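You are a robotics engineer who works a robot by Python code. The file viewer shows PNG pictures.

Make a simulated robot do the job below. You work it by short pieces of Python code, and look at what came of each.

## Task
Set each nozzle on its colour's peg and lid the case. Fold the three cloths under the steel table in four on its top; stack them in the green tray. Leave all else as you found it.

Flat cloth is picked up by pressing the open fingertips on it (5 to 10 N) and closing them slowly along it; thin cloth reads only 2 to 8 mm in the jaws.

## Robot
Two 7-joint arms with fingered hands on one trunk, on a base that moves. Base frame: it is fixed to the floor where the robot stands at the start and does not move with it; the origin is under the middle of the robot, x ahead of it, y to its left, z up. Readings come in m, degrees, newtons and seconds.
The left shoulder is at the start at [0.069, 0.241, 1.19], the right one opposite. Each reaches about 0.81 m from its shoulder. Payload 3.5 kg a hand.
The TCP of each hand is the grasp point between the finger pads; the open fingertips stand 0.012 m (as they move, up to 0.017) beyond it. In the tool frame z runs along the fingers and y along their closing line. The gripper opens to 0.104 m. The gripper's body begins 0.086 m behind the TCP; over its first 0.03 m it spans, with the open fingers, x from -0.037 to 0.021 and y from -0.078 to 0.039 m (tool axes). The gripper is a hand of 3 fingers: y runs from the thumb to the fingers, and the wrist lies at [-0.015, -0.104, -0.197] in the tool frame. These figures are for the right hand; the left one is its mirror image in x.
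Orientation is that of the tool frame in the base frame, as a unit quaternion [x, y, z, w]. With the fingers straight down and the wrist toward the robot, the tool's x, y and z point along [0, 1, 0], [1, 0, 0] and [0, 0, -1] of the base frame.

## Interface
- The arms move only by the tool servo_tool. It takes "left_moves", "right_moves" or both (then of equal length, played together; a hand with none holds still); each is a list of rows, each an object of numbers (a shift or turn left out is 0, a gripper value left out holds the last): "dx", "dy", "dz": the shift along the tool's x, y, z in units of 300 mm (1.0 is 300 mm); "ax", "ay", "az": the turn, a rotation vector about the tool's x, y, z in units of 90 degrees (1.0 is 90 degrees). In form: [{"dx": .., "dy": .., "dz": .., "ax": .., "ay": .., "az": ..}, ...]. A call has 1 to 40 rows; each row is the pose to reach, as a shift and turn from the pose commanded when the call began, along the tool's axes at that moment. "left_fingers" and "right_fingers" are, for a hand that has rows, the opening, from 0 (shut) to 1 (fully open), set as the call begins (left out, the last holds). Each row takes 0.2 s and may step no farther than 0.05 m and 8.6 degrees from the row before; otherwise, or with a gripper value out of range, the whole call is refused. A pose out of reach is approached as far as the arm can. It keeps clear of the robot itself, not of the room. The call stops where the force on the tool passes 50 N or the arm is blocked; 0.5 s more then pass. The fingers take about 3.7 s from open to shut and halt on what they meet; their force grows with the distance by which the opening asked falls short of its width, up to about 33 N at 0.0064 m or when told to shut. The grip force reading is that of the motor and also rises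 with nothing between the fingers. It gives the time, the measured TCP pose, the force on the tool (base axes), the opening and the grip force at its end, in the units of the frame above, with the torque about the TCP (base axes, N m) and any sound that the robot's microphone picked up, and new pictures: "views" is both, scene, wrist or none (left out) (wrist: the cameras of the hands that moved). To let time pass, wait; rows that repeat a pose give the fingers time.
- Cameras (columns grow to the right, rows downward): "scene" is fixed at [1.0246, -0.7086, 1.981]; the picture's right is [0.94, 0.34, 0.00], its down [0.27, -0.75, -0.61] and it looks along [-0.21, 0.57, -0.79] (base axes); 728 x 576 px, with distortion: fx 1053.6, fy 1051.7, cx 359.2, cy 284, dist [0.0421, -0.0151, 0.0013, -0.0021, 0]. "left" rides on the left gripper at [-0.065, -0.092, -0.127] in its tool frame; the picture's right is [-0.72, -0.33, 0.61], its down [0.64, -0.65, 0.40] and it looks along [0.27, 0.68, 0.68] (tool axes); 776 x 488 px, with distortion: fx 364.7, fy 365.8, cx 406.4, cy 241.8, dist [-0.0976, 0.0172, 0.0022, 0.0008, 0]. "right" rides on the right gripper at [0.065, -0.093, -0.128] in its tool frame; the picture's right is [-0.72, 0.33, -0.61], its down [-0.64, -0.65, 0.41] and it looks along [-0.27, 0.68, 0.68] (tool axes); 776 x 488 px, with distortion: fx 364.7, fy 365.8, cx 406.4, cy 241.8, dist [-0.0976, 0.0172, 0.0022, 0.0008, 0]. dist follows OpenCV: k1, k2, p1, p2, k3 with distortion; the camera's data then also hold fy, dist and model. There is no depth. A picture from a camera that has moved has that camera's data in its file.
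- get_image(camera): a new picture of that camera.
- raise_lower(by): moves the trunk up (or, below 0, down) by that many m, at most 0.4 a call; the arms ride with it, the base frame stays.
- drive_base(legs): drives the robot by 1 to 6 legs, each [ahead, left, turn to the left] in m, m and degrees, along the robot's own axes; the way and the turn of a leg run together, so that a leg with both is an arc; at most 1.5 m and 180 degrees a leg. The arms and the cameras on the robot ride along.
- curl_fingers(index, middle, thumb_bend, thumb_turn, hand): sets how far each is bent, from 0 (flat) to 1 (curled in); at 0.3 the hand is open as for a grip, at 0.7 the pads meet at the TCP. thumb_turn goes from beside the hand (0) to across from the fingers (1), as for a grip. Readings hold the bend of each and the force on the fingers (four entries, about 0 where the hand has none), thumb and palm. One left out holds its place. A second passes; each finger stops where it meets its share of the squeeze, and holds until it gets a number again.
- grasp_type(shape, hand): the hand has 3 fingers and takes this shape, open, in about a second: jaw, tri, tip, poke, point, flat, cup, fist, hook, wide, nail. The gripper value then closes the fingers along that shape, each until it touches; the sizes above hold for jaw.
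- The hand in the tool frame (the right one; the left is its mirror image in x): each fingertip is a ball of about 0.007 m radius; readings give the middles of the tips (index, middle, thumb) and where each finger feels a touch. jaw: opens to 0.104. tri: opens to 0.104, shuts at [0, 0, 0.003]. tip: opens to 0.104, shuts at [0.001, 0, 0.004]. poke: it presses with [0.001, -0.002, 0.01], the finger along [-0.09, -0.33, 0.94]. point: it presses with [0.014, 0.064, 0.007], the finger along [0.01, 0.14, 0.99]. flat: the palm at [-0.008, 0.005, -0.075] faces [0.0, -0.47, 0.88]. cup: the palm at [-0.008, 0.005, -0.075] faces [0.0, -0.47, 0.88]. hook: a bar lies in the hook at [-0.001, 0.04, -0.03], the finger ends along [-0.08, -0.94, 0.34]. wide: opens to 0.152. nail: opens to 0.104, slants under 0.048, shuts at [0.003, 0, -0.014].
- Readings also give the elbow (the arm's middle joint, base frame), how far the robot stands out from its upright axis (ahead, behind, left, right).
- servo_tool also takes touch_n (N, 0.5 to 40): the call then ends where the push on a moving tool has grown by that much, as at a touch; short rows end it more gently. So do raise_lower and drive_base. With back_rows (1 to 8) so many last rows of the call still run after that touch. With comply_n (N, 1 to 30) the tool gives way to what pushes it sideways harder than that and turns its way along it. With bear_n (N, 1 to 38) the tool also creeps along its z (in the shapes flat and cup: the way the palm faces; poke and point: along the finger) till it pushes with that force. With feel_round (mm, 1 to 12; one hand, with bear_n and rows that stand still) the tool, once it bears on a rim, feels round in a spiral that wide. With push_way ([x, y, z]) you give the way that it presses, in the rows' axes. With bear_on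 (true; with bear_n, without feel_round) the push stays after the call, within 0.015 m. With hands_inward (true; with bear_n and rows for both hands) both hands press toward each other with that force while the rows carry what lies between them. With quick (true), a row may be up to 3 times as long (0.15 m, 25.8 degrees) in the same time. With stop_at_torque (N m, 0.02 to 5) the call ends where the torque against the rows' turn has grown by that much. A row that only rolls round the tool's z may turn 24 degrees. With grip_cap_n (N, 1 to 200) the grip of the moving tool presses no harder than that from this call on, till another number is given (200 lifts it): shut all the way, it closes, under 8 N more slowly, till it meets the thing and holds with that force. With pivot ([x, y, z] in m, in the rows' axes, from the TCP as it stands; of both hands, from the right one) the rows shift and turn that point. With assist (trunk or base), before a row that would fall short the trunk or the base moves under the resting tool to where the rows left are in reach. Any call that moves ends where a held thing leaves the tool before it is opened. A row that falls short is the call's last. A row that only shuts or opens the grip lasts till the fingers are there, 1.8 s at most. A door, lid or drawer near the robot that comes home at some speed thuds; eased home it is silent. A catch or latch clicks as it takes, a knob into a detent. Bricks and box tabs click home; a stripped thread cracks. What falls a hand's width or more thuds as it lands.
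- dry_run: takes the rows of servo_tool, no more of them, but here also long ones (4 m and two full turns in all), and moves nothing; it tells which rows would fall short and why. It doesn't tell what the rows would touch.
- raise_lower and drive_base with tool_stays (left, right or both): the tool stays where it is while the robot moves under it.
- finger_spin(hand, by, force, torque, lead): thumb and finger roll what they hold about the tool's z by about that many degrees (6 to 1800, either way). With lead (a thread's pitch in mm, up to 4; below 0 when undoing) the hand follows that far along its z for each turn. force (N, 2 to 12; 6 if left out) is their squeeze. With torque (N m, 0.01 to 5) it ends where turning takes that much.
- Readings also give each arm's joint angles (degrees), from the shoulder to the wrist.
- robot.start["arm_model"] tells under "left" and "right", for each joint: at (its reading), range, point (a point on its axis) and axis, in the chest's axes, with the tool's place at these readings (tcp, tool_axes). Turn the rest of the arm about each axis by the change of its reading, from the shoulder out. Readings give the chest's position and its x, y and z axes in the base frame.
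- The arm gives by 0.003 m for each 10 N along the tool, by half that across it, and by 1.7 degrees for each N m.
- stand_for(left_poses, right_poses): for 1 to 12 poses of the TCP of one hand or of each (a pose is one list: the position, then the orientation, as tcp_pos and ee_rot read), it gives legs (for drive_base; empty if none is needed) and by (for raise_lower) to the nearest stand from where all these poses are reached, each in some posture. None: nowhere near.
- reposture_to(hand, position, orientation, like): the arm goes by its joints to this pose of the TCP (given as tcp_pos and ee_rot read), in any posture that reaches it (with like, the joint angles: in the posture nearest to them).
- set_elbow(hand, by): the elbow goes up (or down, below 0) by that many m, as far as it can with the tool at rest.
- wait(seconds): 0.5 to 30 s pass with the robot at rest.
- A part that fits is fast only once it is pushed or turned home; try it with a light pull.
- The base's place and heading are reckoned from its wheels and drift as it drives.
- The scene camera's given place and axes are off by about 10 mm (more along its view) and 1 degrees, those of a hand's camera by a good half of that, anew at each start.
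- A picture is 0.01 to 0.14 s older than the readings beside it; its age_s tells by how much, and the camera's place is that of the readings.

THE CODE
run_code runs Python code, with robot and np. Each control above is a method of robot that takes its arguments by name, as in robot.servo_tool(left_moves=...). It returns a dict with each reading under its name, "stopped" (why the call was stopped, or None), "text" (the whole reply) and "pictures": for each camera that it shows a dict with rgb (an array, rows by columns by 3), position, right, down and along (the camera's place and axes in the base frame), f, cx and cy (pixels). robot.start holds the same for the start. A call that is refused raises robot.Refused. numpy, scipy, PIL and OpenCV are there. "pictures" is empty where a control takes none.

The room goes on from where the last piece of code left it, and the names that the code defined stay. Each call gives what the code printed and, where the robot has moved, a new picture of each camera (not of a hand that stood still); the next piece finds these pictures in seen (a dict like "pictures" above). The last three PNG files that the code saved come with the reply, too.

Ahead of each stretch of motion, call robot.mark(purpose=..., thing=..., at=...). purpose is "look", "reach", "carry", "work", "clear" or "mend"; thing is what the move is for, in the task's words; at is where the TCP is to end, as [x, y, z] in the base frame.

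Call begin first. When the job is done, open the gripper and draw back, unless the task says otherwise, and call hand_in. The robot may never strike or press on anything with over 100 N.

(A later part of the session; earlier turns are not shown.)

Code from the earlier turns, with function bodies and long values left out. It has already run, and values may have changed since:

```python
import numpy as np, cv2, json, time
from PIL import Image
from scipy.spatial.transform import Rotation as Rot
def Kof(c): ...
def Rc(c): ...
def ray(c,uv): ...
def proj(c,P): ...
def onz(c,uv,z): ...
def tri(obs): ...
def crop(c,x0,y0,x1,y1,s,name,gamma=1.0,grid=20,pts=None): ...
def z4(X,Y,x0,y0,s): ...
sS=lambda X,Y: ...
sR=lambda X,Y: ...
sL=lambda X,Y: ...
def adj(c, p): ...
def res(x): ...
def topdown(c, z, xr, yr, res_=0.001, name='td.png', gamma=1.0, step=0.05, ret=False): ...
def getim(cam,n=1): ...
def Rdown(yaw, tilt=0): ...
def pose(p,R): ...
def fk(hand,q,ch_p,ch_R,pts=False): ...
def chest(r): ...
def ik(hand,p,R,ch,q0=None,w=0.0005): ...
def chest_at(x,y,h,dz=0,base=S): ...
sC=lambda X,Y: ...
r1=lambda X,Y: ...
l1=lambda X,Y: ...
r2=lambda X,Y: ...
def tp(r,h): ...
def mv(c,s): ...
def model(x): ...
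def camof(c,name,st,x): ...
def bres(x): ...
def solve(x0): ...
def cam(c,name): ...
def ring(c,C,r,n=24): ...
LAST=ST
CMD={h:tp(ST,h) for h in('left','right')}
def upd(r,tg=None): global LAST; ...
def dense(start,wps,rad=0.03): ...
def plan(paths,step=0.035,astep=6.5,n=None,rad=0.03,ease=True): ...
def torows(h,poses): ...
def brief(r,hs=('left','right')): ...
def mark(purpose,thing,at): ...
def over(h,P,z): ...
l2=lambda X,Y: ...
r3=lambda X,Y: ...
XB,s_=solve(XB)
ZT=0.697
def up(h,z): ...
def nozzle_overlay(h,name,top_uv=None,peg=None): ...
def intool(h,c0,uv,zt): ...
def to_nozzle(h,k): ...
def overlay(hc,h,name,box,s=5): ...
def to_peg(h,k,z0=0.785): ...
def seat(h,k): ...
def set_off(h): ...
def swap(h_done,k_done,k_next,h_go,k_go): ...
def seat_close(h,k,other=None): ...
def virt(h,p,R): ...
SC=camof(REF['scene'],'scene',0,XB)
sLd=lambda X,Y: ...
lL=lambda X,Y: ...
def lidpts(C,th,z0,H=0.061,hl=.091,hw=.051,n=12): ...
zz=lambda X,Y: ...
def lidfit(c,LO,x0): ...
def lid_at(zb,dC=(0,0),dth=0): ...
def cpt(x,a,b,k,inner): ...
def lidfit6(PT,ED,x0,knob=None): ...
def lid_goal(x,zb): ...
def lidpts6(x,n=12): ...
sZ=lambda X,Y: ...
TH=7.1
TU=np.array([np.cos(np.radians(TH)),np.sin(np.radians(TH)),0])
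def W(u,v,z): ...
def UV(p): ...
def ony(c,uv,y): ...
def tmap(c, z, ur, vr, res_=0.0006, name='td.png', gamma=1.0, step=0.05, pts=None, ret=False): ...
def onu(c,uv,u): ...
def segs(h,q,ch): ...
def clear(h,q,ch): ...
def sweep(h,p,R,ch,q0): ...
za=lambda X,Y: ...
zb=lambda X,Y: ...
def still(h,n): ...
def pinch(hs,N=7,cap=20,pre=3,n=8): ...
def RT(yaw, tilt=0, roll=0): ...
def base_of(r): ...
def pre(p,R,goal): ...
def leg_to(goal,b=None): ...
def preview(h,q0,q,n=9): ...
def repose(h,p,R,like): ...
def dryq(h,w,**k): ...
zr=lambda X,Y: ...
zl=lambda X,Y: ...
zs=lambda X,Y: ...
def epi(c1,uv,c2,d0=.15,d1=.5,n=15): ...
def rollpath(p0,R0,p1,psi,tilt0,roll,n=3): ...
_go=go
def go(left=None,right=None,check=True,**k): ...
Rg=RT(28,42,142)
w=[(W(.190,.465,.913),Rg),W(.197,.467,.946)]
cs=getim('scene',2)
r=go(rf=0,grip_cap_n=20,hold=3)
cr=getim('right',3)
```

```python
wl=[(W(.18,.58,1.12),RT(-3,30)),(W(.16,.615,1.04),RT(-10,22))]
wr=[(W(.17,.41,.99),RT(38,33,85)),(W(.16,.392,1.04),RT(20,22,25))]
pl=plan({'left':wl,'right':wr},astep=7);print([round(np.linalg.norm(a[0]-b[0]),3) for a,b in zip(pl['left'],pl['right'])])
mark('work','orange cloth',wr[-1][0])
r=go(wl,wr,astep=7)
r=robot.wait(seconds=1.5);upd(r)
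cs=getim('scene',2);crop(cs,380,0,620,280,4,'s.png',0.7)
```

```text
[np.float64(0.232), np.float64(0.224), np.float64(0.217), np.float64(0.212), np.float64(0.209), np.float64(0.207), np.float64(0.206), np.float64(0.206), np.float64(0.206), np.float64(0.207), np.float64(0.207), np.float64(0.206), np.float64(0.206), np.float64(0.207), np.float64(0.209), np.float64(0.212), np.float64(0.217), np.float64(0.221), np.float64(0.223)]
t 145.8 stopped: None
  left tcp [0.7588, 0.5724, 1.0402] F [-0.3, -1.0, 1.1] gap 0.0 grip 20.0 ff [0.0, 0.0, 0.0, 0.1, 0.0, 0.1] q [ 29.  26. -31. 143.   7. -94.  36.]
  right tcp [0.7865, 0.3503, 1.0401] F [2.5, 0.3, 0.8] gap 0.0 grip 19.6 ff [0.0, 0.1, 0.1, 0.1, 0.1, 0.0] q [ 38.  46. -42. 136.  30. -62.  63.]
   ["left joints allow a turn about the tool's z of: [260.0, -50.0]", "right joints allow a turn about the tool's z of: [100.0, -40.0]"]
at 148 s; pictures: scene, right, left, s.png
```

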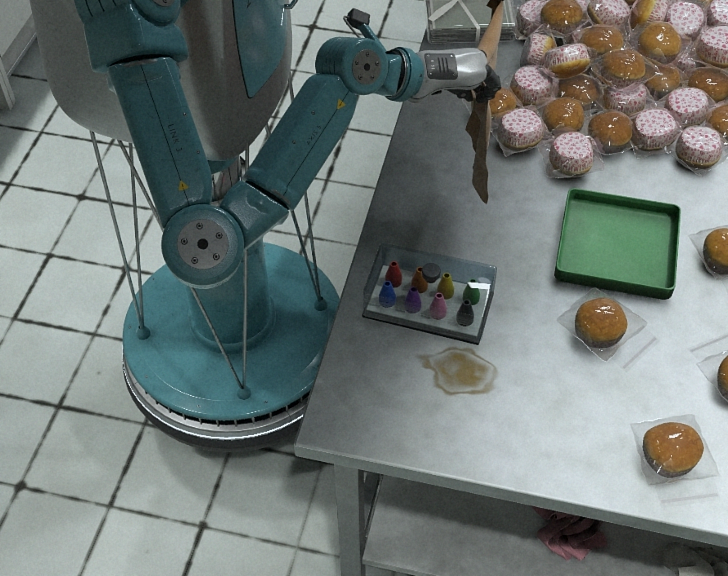

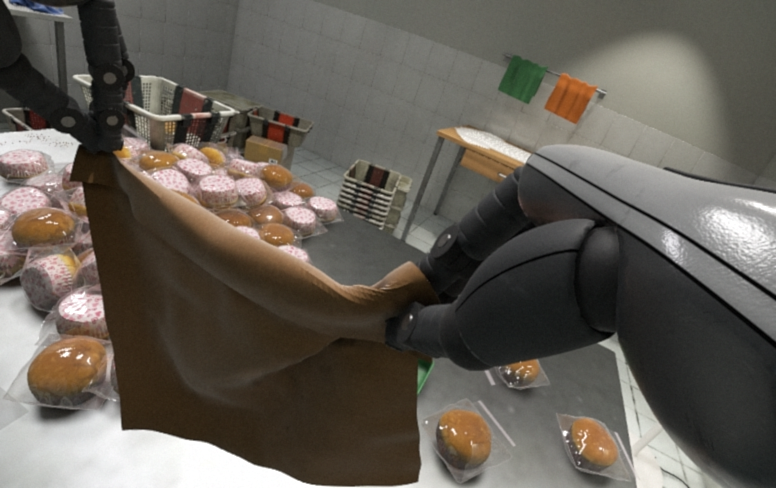

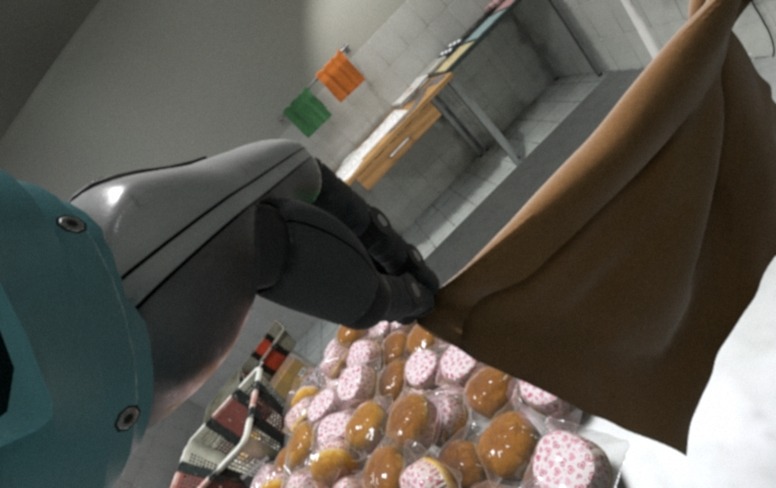

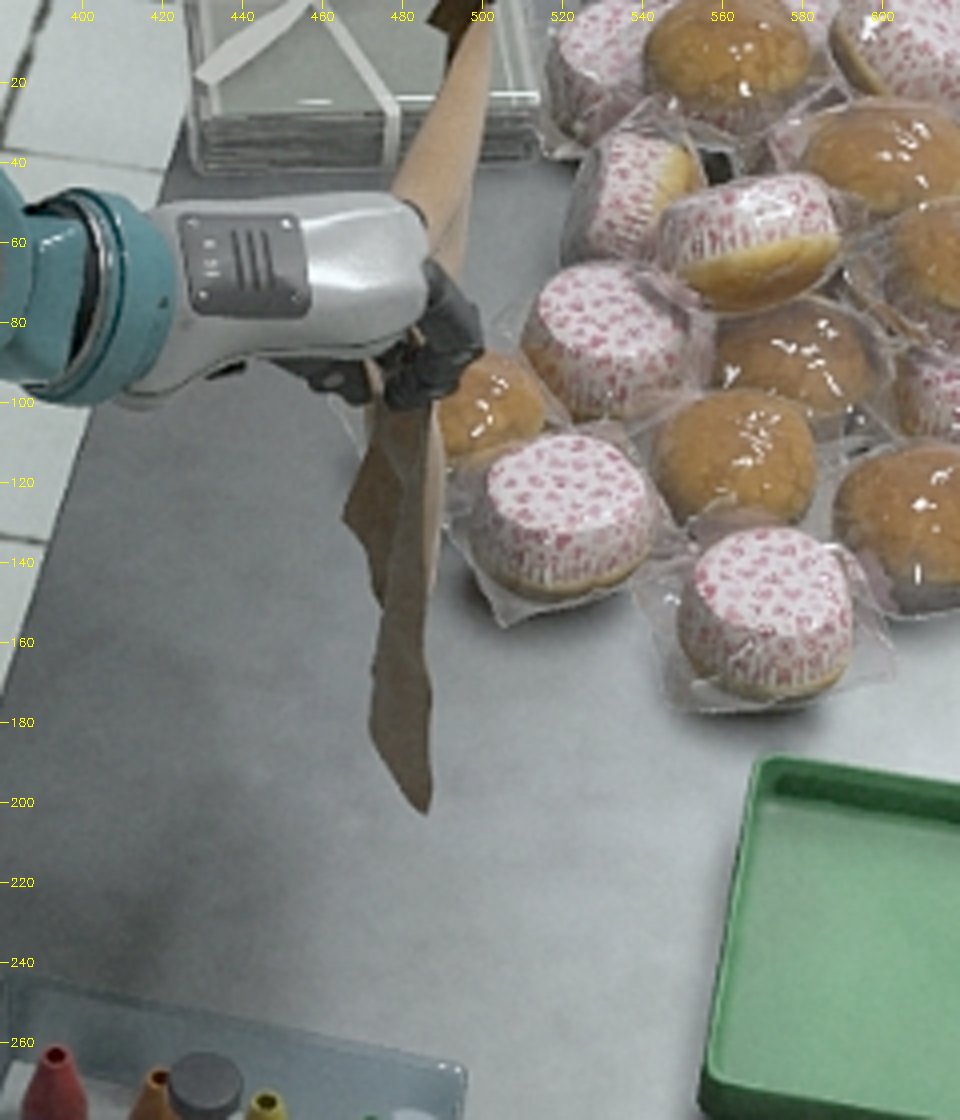

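```python
cl=getim('left',2);cr=getim('right',2);CR_,CL_=cam(cr,'right'),cam(cl,'left')
crop(cr,40,120,480,488,3,'r.png',0.6)
print('BL',[(UV(x) if i==0 else x) for i,x in enumerate(tri([(CR_,(122,430)),(CL_,(687,453))]))])
print('BR',[(UV(x) if i==0 else x) for i,x in enumerate(tri([(CR_,(419,482)),(SC,z4(428,815,380,0,4))]))])
print('BL s',[(UV(x) if i==0 else x) for i,x in enumerate(tri([(CR_,(122,430)),(SC,z4(343,518,380,0,4))]))])
print('TL',[(UV(x) if i==0 else x) for i,x in enumerate(tri([(CR_,(71,180)),(SC,z4(428,20,380,0,4))]))])
print(UV(CMD['left'][0]),UV(CMD['right'][0]))
```

```text
BL [array([0.1355, 0.5716, 0.7956]), [0.0007, 0.0007]]
BR [array([0.1991, 0.3378, 0.882 ]), [0.0005, 0.0005]]
BL s [array([0.1344, 0.5701, 0.7987]), [0.0007, 0.0007]]
TL [array([0.1441, 0.6146, 1.0106]), [0.001, 0.001]]
[0.16  0.615 1.04 ] [0.16  0.392 1.04 ]
at 148 s; pictures: r.png
```

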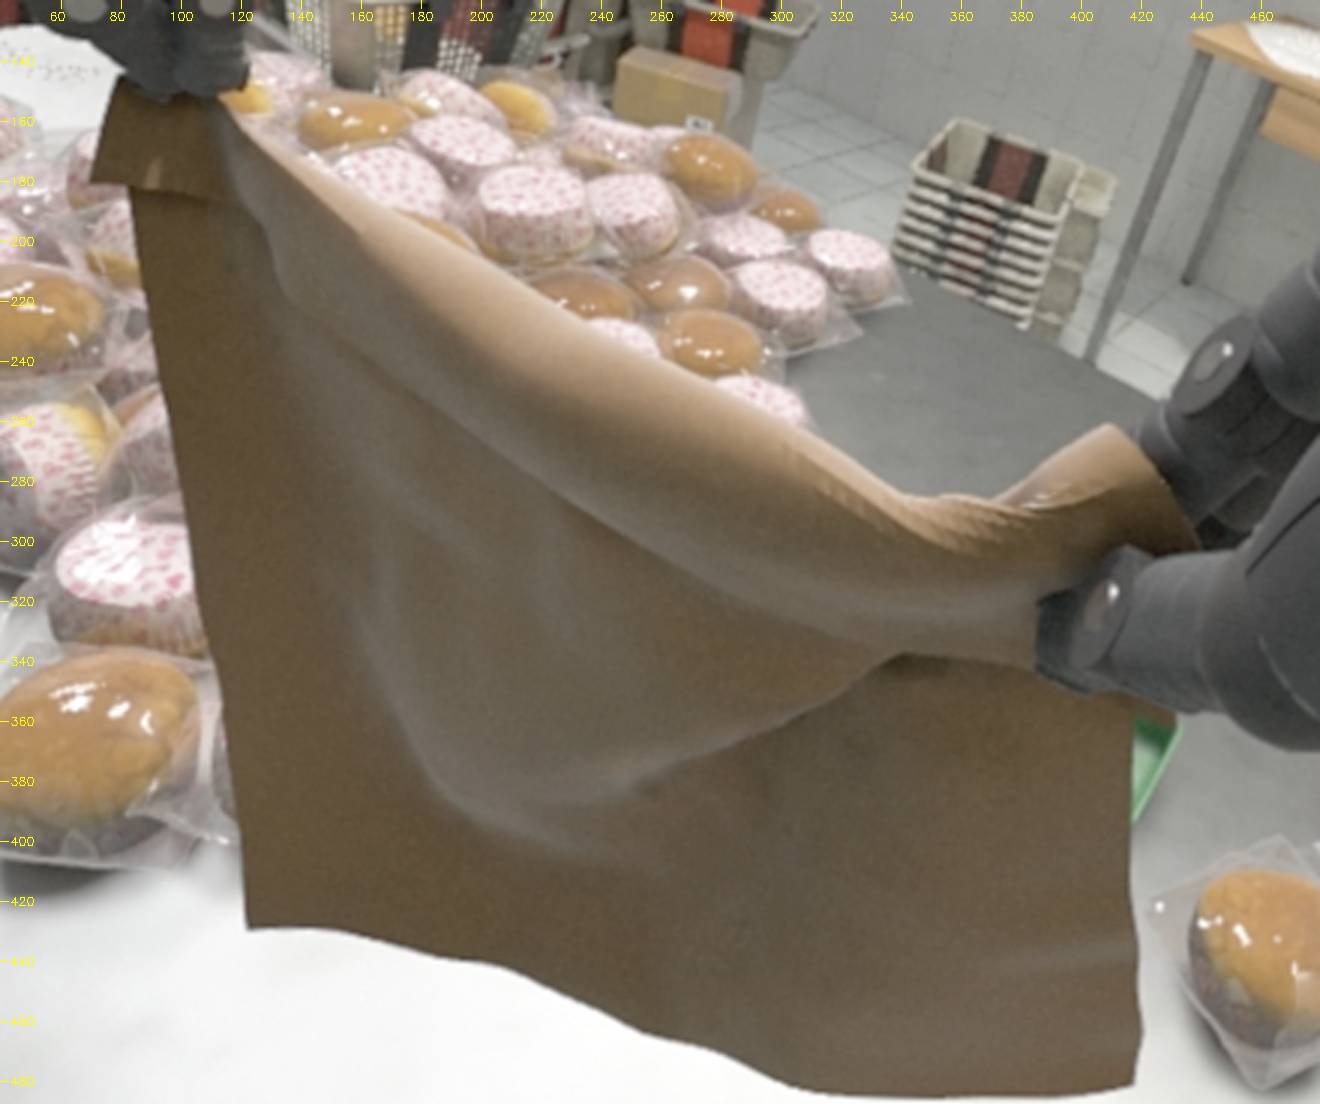

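```python
wl=[(W(.285,.598,.975),RT(-10,15))]
wr=[(W(.265,.378,.945),RT(-20,-5,8))]
mark('carry','orange cloth',W(.035,.38,.715))
r=go(wl,wr,astep=5,step=0.02)
r=robot.wait(seconds=1);upd(r)
cs=getim('scene',2);crop(cs,420,20,660,300,4,'s.png',0.7)
```

```text
t 150.1 stopped: None
  left tcp [0.8849, 0.5714, 0.975] F [-0.4, 0.0, 0.4] gap 0.0 grip 20.2 ff [0.0, 0.0, 0.0, 0.0, 0.1, 0.0] q [ 40.  18. -33. 107.  11. -78.  29.]
  right tcp [0.8922, 0.3495, 0.9441] F [0.1, -0.1, 0.6] gap 0.0 grip 19.4 ff [0.0, 0.0, 0.1, 0.0, 0.0, 0.0] q [ 56.  20. -52.  96.  23. -94.  71.]
   ["left joints allow a turn about the tool's z of: [160.0, -100.0]", "right joints allow a turn about the tool's z of: [90.0, -140.0]"]
at 151 s; pictures: scene, right, left, s.png
```

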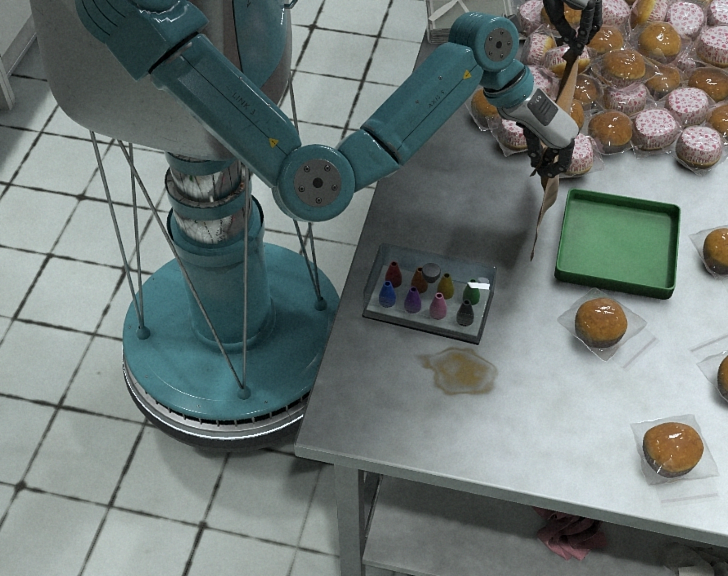

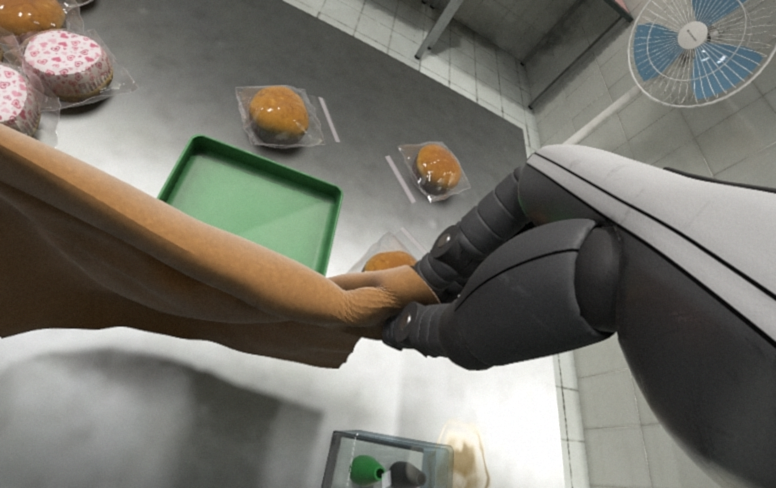

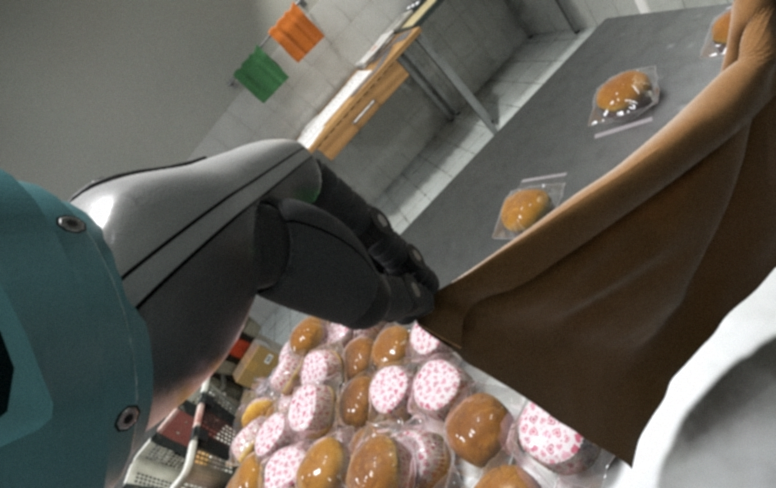

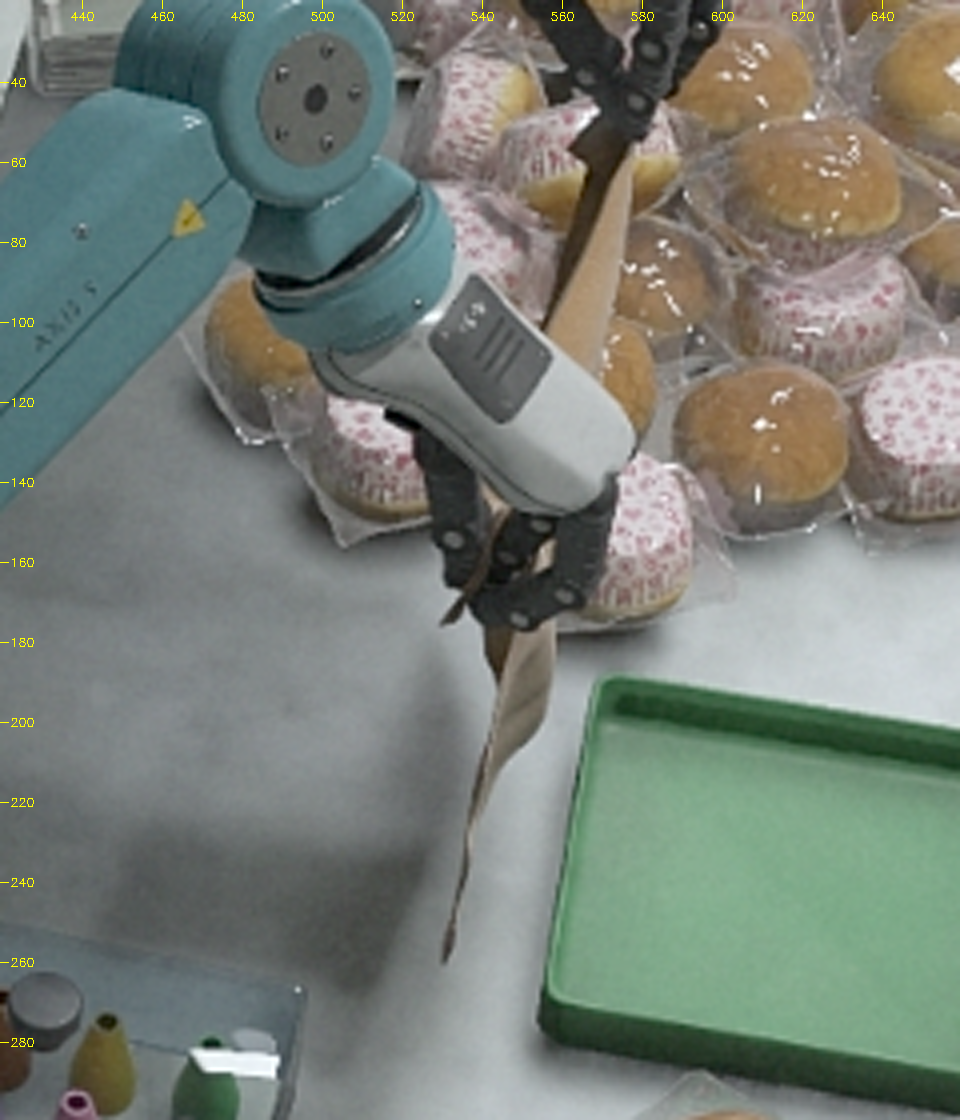

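```python
cl=getim('left',2);cr=getim('right',2);CR_,CL_=cam(cr,'right'),cam(cl,'left')
def T(*o):
    p,e=tri(list(o));return UV(p),e
print('BR',T((CR_,(339,367)),(SC,z4(444,964,420,20,4))))
o,d=ray(CL_,(633,467));print([UV(o+d*t) for t in(.35,.38,.41)],[round(np.linalg.norm(o+d*t-CMD['left'][0]),3) for t in(.35,.38,.41)],np.linalg.norm(W(.135,.571,.797)-W(.16,.615,1.04)))
print('TRcorner',[UV(x) for x in epi(SC,z4(441,626,420,20,4),CR_,1.46,1.5,5)[0]])
```

```text
BR (array([0.2751, 0.3471, 0.7646]), [0.0002, 0.0002])
[array([0.2443, 0.5958, 0.7465]), array([0.2532, 0.5987, 0.718 ]), array([0.2621, 0.6016, 0.6895])] [np.float64(0.232), np.float64(0.259), np.float64(0.286)] 0.24821361767638778
TRcorner [array([0.2529, 0.3373, 0.9503]), array([0.2528, 0.3444, 0.9432]), array([0.2527, 0.3514, 0.9362]), array([0.2526, 0.3585, 0.9291]), array([0.2525, 0.3656, 0.922 ])]
at 151 s; pictures: none, as the robot has not moved
```

```python
wl=[(W(.30,.603,.955),RT(-10,14)),(W(.15,.605,.82),RT(-10,8)),(W(.045,.607,.735),RT(-10,4))]
wr=[(W(.295,.383,.892),RT(-20,-5,8)),(W(.185,.385,.815),RT(-20,-6,8)),(W(.10,.387,.765),RT(-20,-6,8))]
mark('work','orange cloth',wl[-1][0])
r=go(wl,wr,step=0.018,rad=0.015)
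cs=getim('scene',2);crop(cs,370,90,600,300,5,'s.png',0.7)
```

```text
t 156.1 stopped: None
  left tcp [0.6453, 0.5504, 0.7349] F [0.5, -0.2, 0.5] gap 0.0 grip 20.4 ff [0.0, 0.1, 0.1, 0.0, 0.2, 0.0] q [ -5.  27. -42. 115. -16. -57.  46.]
  right tcp [0.7271, 0.3394, 0.7648] F [0.6, -0.5, 0.4] gap 0.0 grip 20.5 ff [0.0, 0.0, 0.1, 0.0, 0.0, 0.0] q [ 27.  27. -65. 109.   0. -83.  89.]
   ["left joints allow a turn about the tool's z of: [240.0, -50.0]", "right joints allow a turn about the tool's z of: [60.0, -80.0]"]
at 156 s; pictures: scene, right, left, s.png
```

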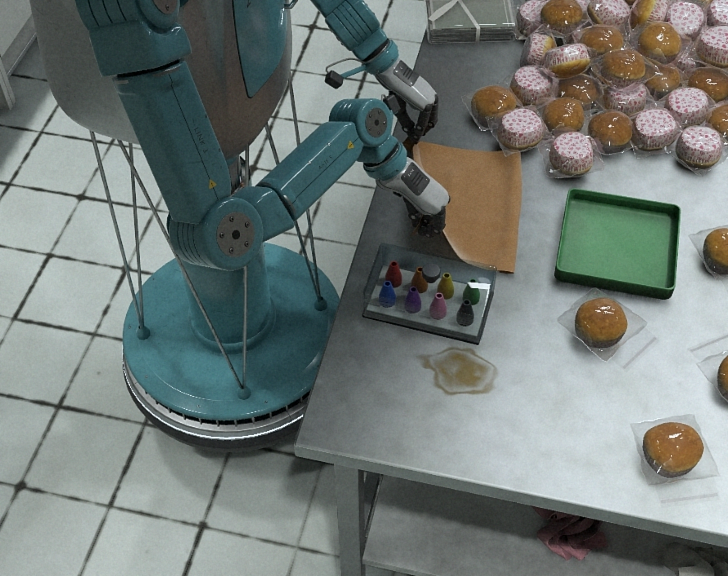

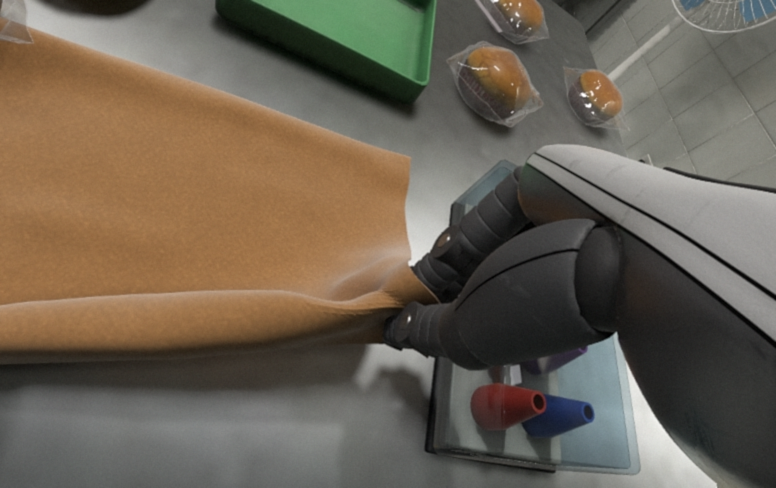

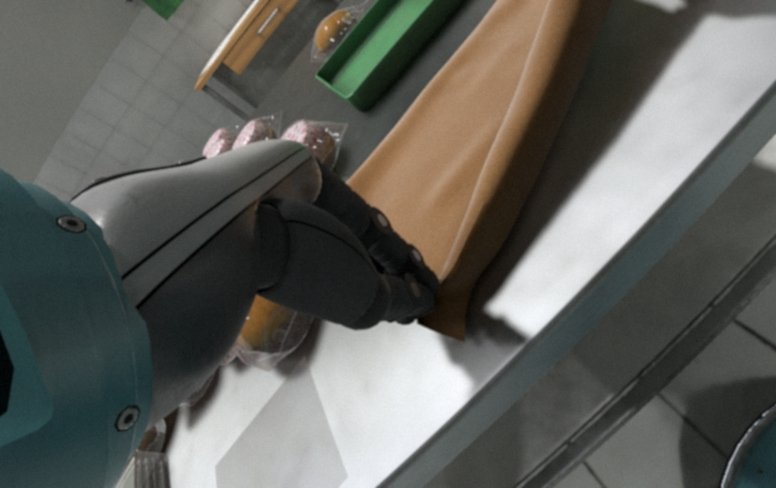

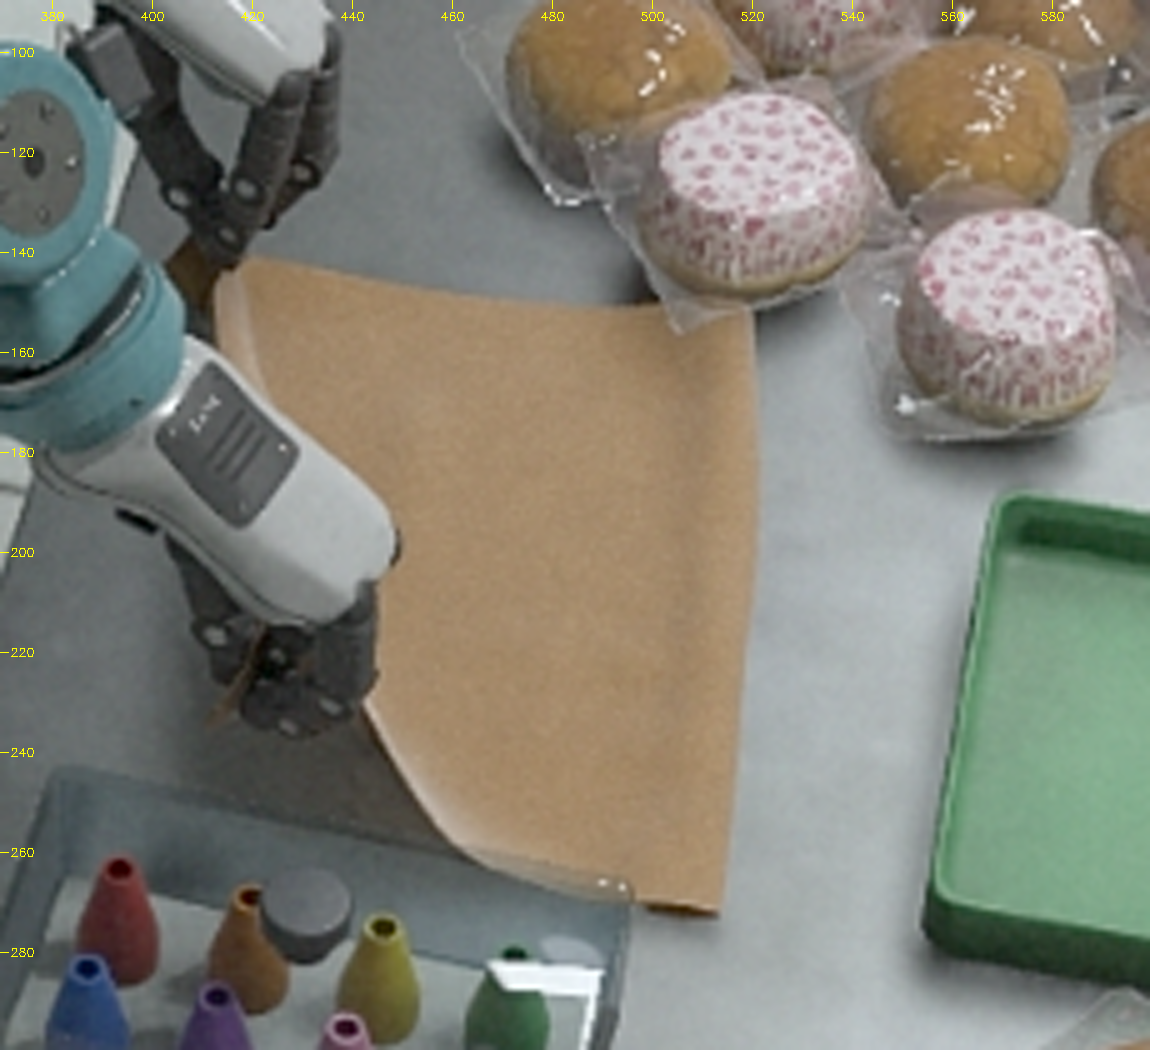

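```python
cs=getim('scene',6);cr=getim('right',3)
def sc(c): return camof(c,'scene',0,XB)
crop(cs,470,230,540,290,14,'s.png',0.8);crop(cr,260,100,460,300,5,'r.png',0.8)
tmap(sc(cs),ZT,(-0.05,0.36),(0.28,0.72),0.0005);
```

```text
at 156 s; pictures: s.png, r.png, td.png
```

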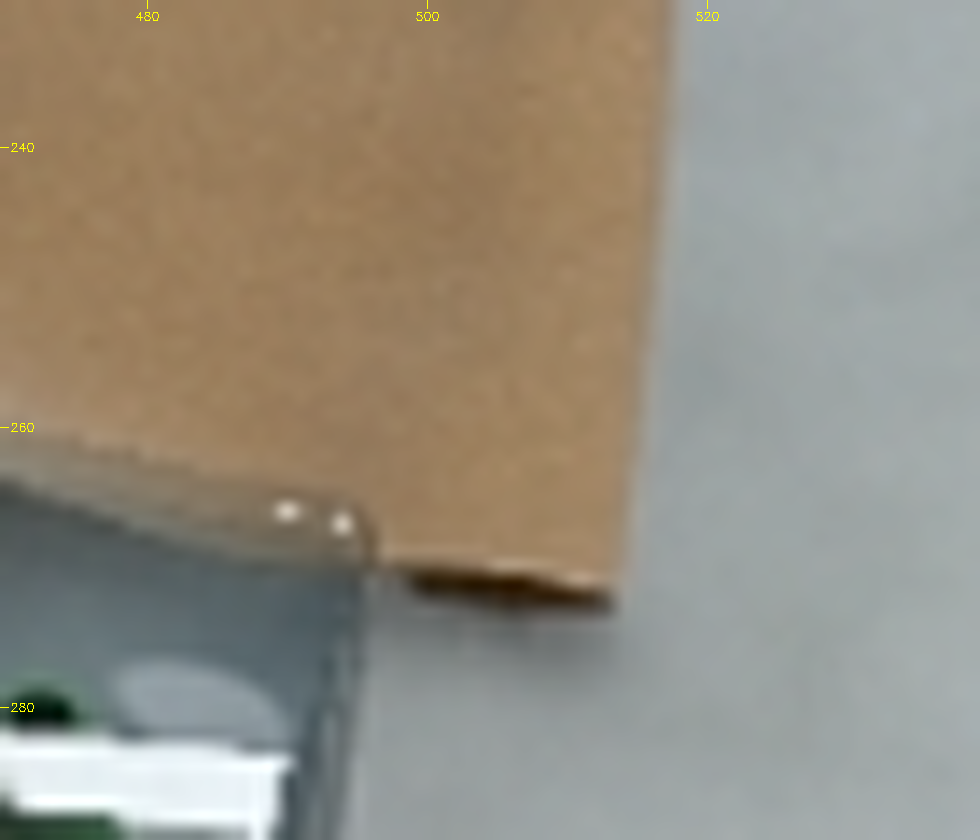

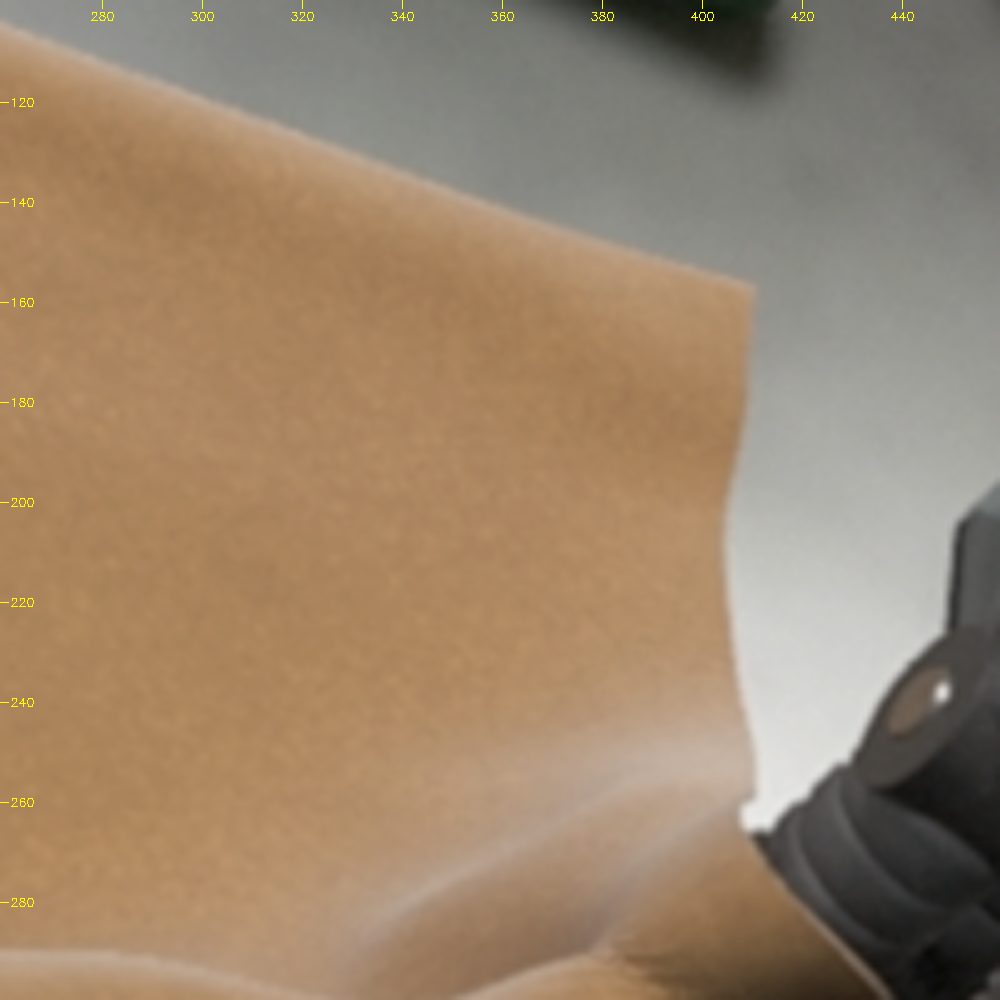

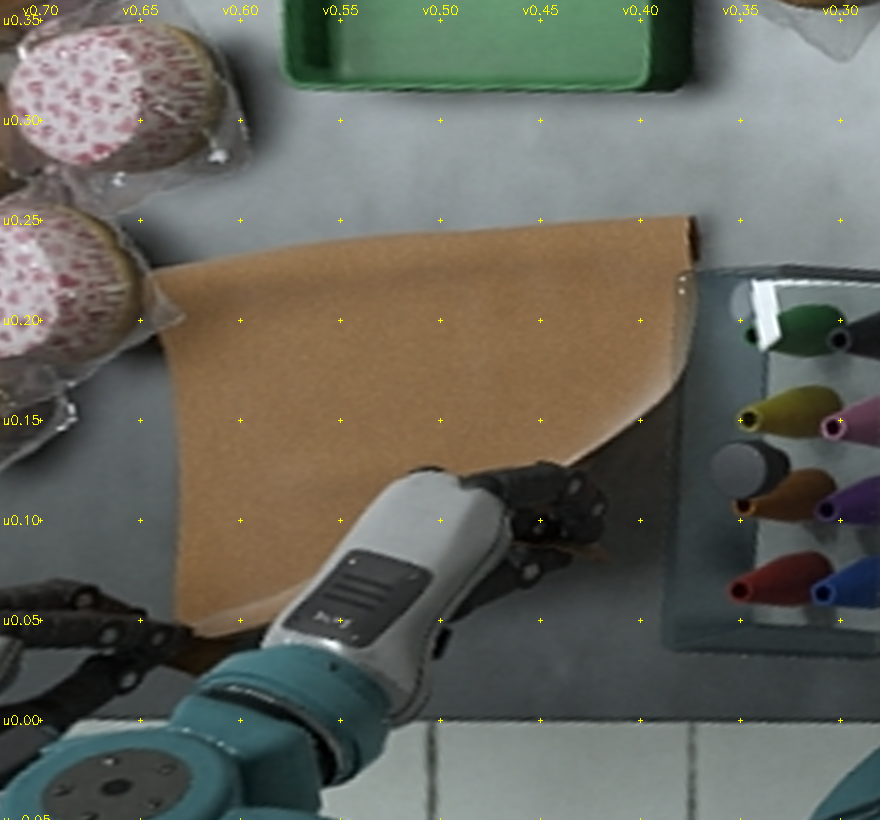

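```python
mark('mend','orange cloth',CMD['left'][0]-0.10*TU)
r=robot.drive_base(legs=[[-0.10,0,0]]);upd(r);brief(r)
cs=getim('scene',4)
tmap(sc(cs),ZT,(-0.12,0.30),(0.28,0.72),0.0005);crop(cs,420,130,540,290,7,'s.png',0.8)
```

```text
t 157.7 stopped: None
  left tcp [0.5467, 0.539, 0.7347] F [0.8, -0.8, 0.8] gap 0.0 grip 19.6 ff [0.0, 0.1, 0.0, 0.1, 0.0, 0.0] q [ -5.  27. -42. 115. -16. -57.  46.]
  right tcp [0.6289, 0.3278, 0.7647] F [0.8, 0.0, 0.2] gap 0.0 grip 19.7 ff [0.0, 0.0, 0.0, 0.0, 0.0, 0.0] q [ 27.  27. -65. 109.   0. -83.  89.]
at 158 s; pictures: scene, right, left, td.png, s.png
```

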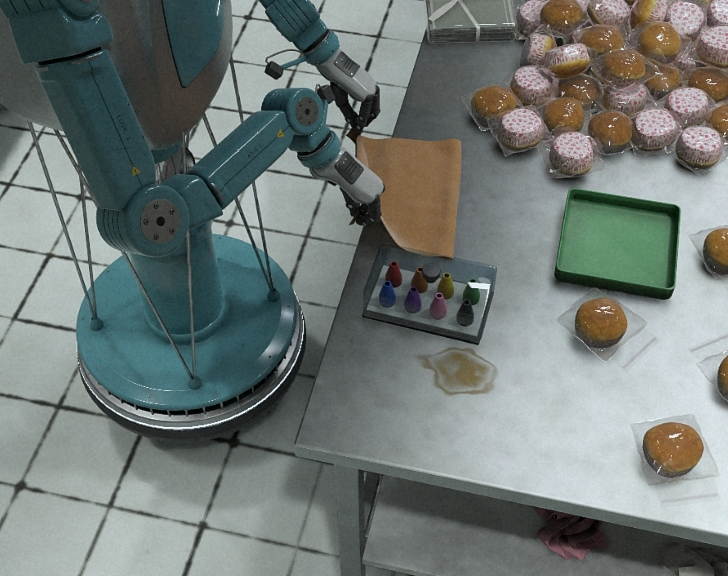

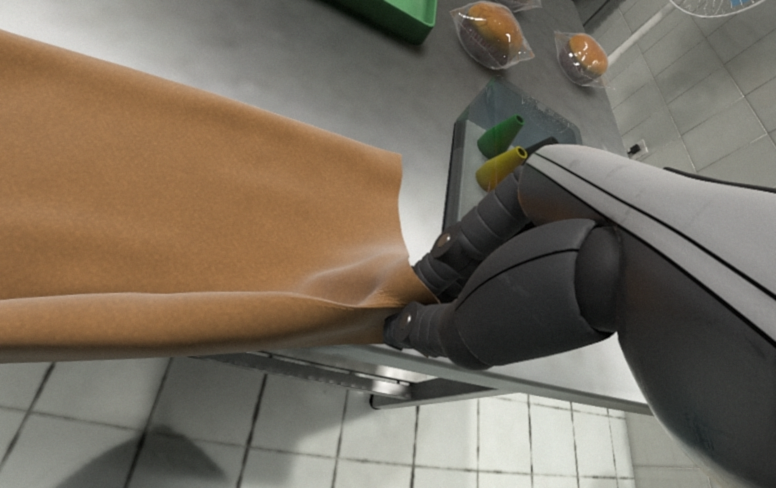

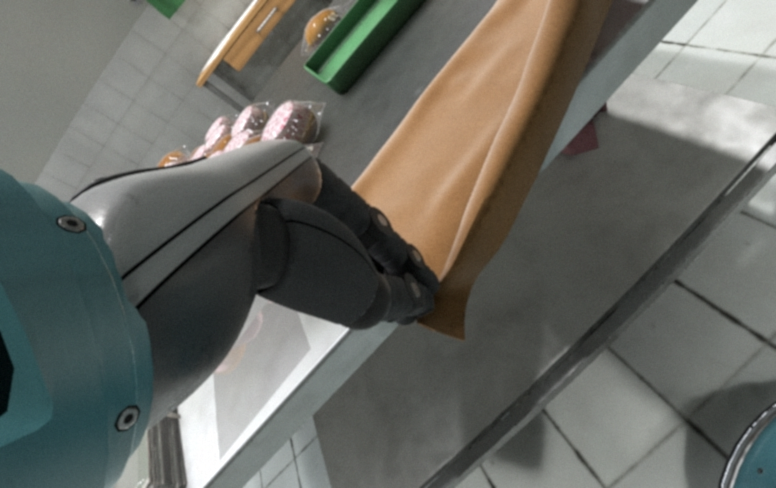

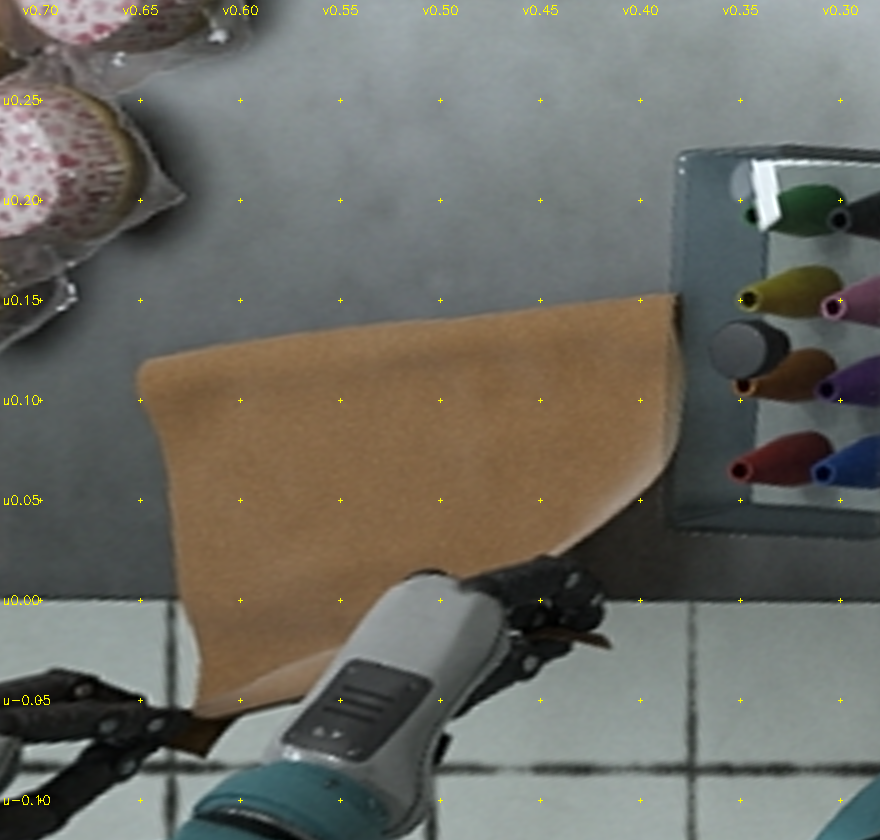

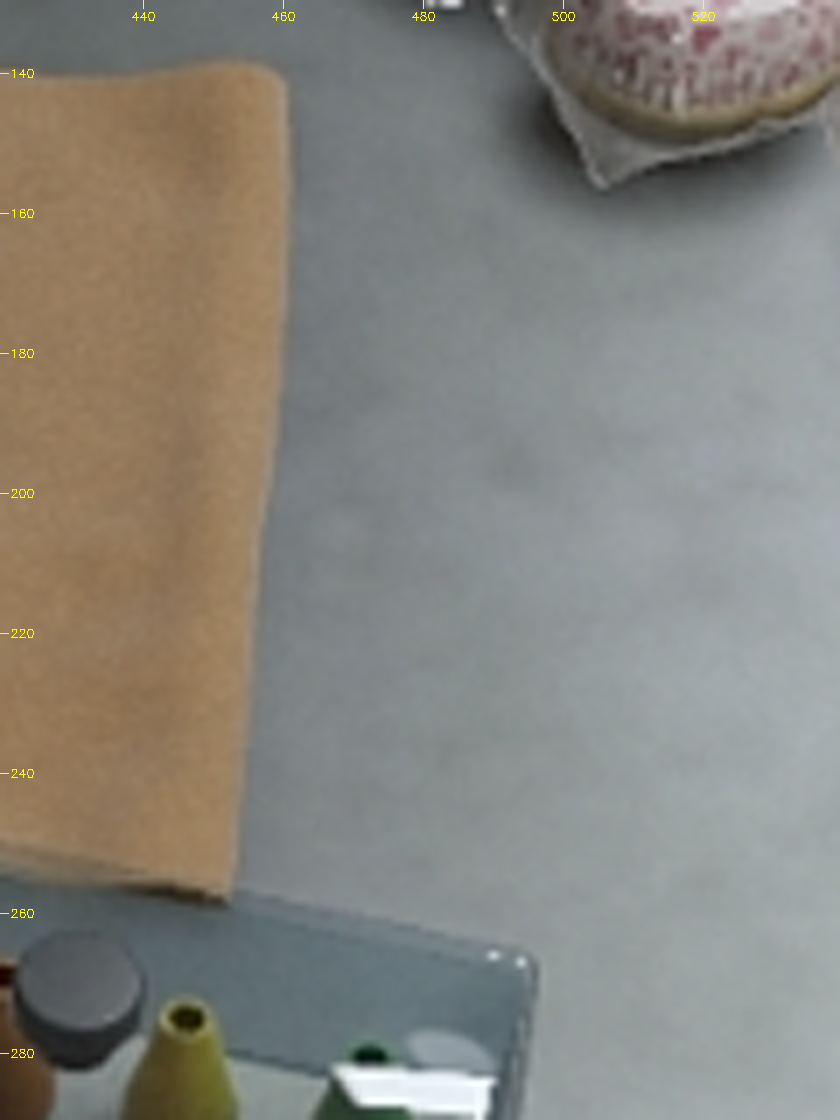

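```python
wl=[W(.06,.607,.86),W(.27,.607,.925),W(.15,.607,.82),W(.065,.607,.735)]
wr=[W(.08,.387,.84),W(.27,.387,.865),W(.19,.387,.81),W(.115,.387,.765)]
mark('mend','orange cloth',wr[-1])
r=go(wl,wr,step=0.025,rad=0.03)
cs=getim('scene',4)
tmap(sc(cs),ZT,(-0.05,0.33),(0.28,0.72),0.0005);
```

```text
t 163.7 stopped: None
  left tcp [0.665, 0.5523, 0.7356] F [0.3, 0.4, 0.6] gap 0.0 grip 20.3 ff [0.1, 0.1, 0.0, 0.0, 0.1, 0.0] q [ 13.  20. -38.  97.  -3. -55.  35.]
  right tcp [0.7417, 0.3404, 0.7654] F [0.9, -0.3, 0.3] gap 0.0 grip 20.2 ff [0.0, 0.0, 0.0, 0.0, 0.0, 0.1] q [ 38.  19. -59.  86.   9. -73.  78.]
   ["left joints allow a turn about the tool's z of: [170.0, -50.0]", "right joints allow a turn about the tool's z of: [80.0, -60.0]"]
at 164 s; pictures: scene, right, left, td.png
```

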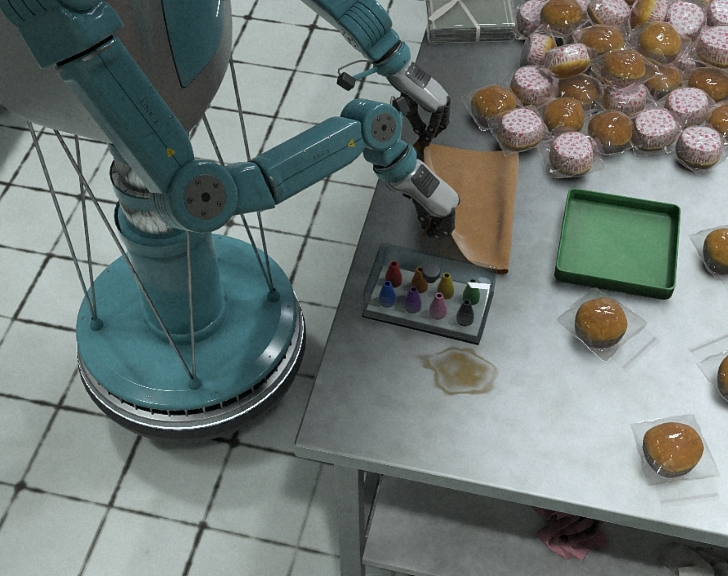

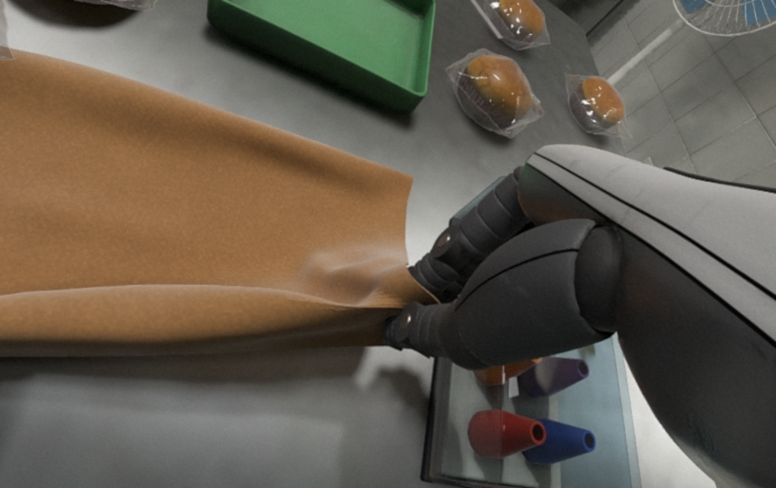

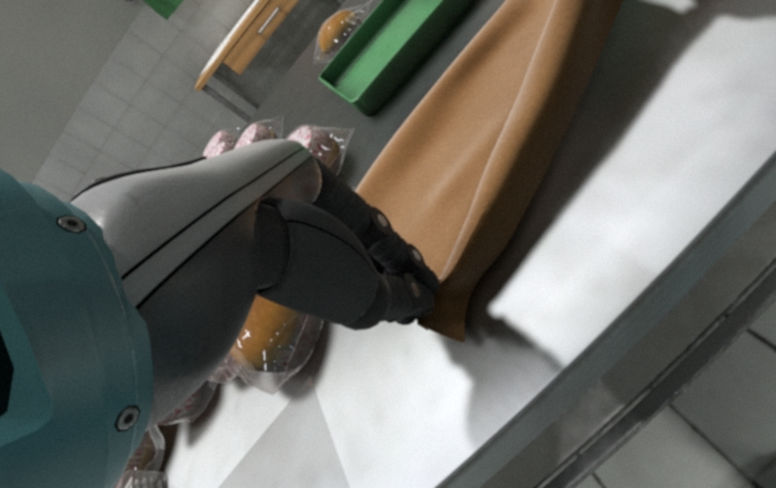

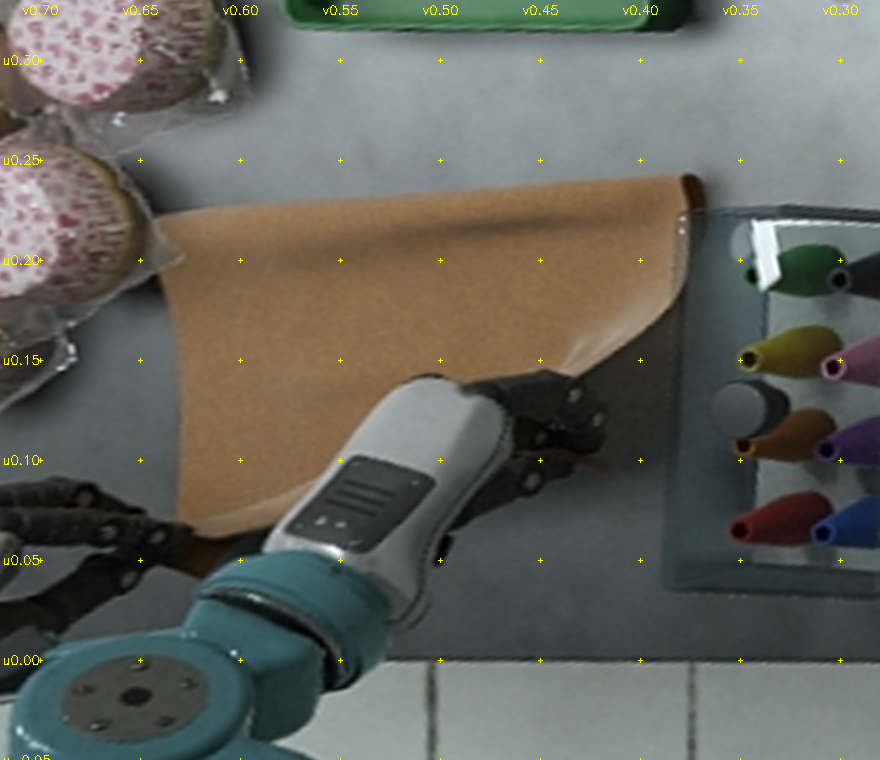

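```python
S=getim('scene',4);L=getim('left',3);R_=getim('right',3)
tmap(sc(S),ZT,(-0.1,0.55),(0.0,0.8),0.0008,'td.png')
Image.fromarray(np.vstack([L['rgb'],R_['rgb']])).save('lr.png')
crop(S,150,50,550,350,2.5,'s.png')
```

```text
at 164 s; pictures: td.png, lr.png, s.png
```

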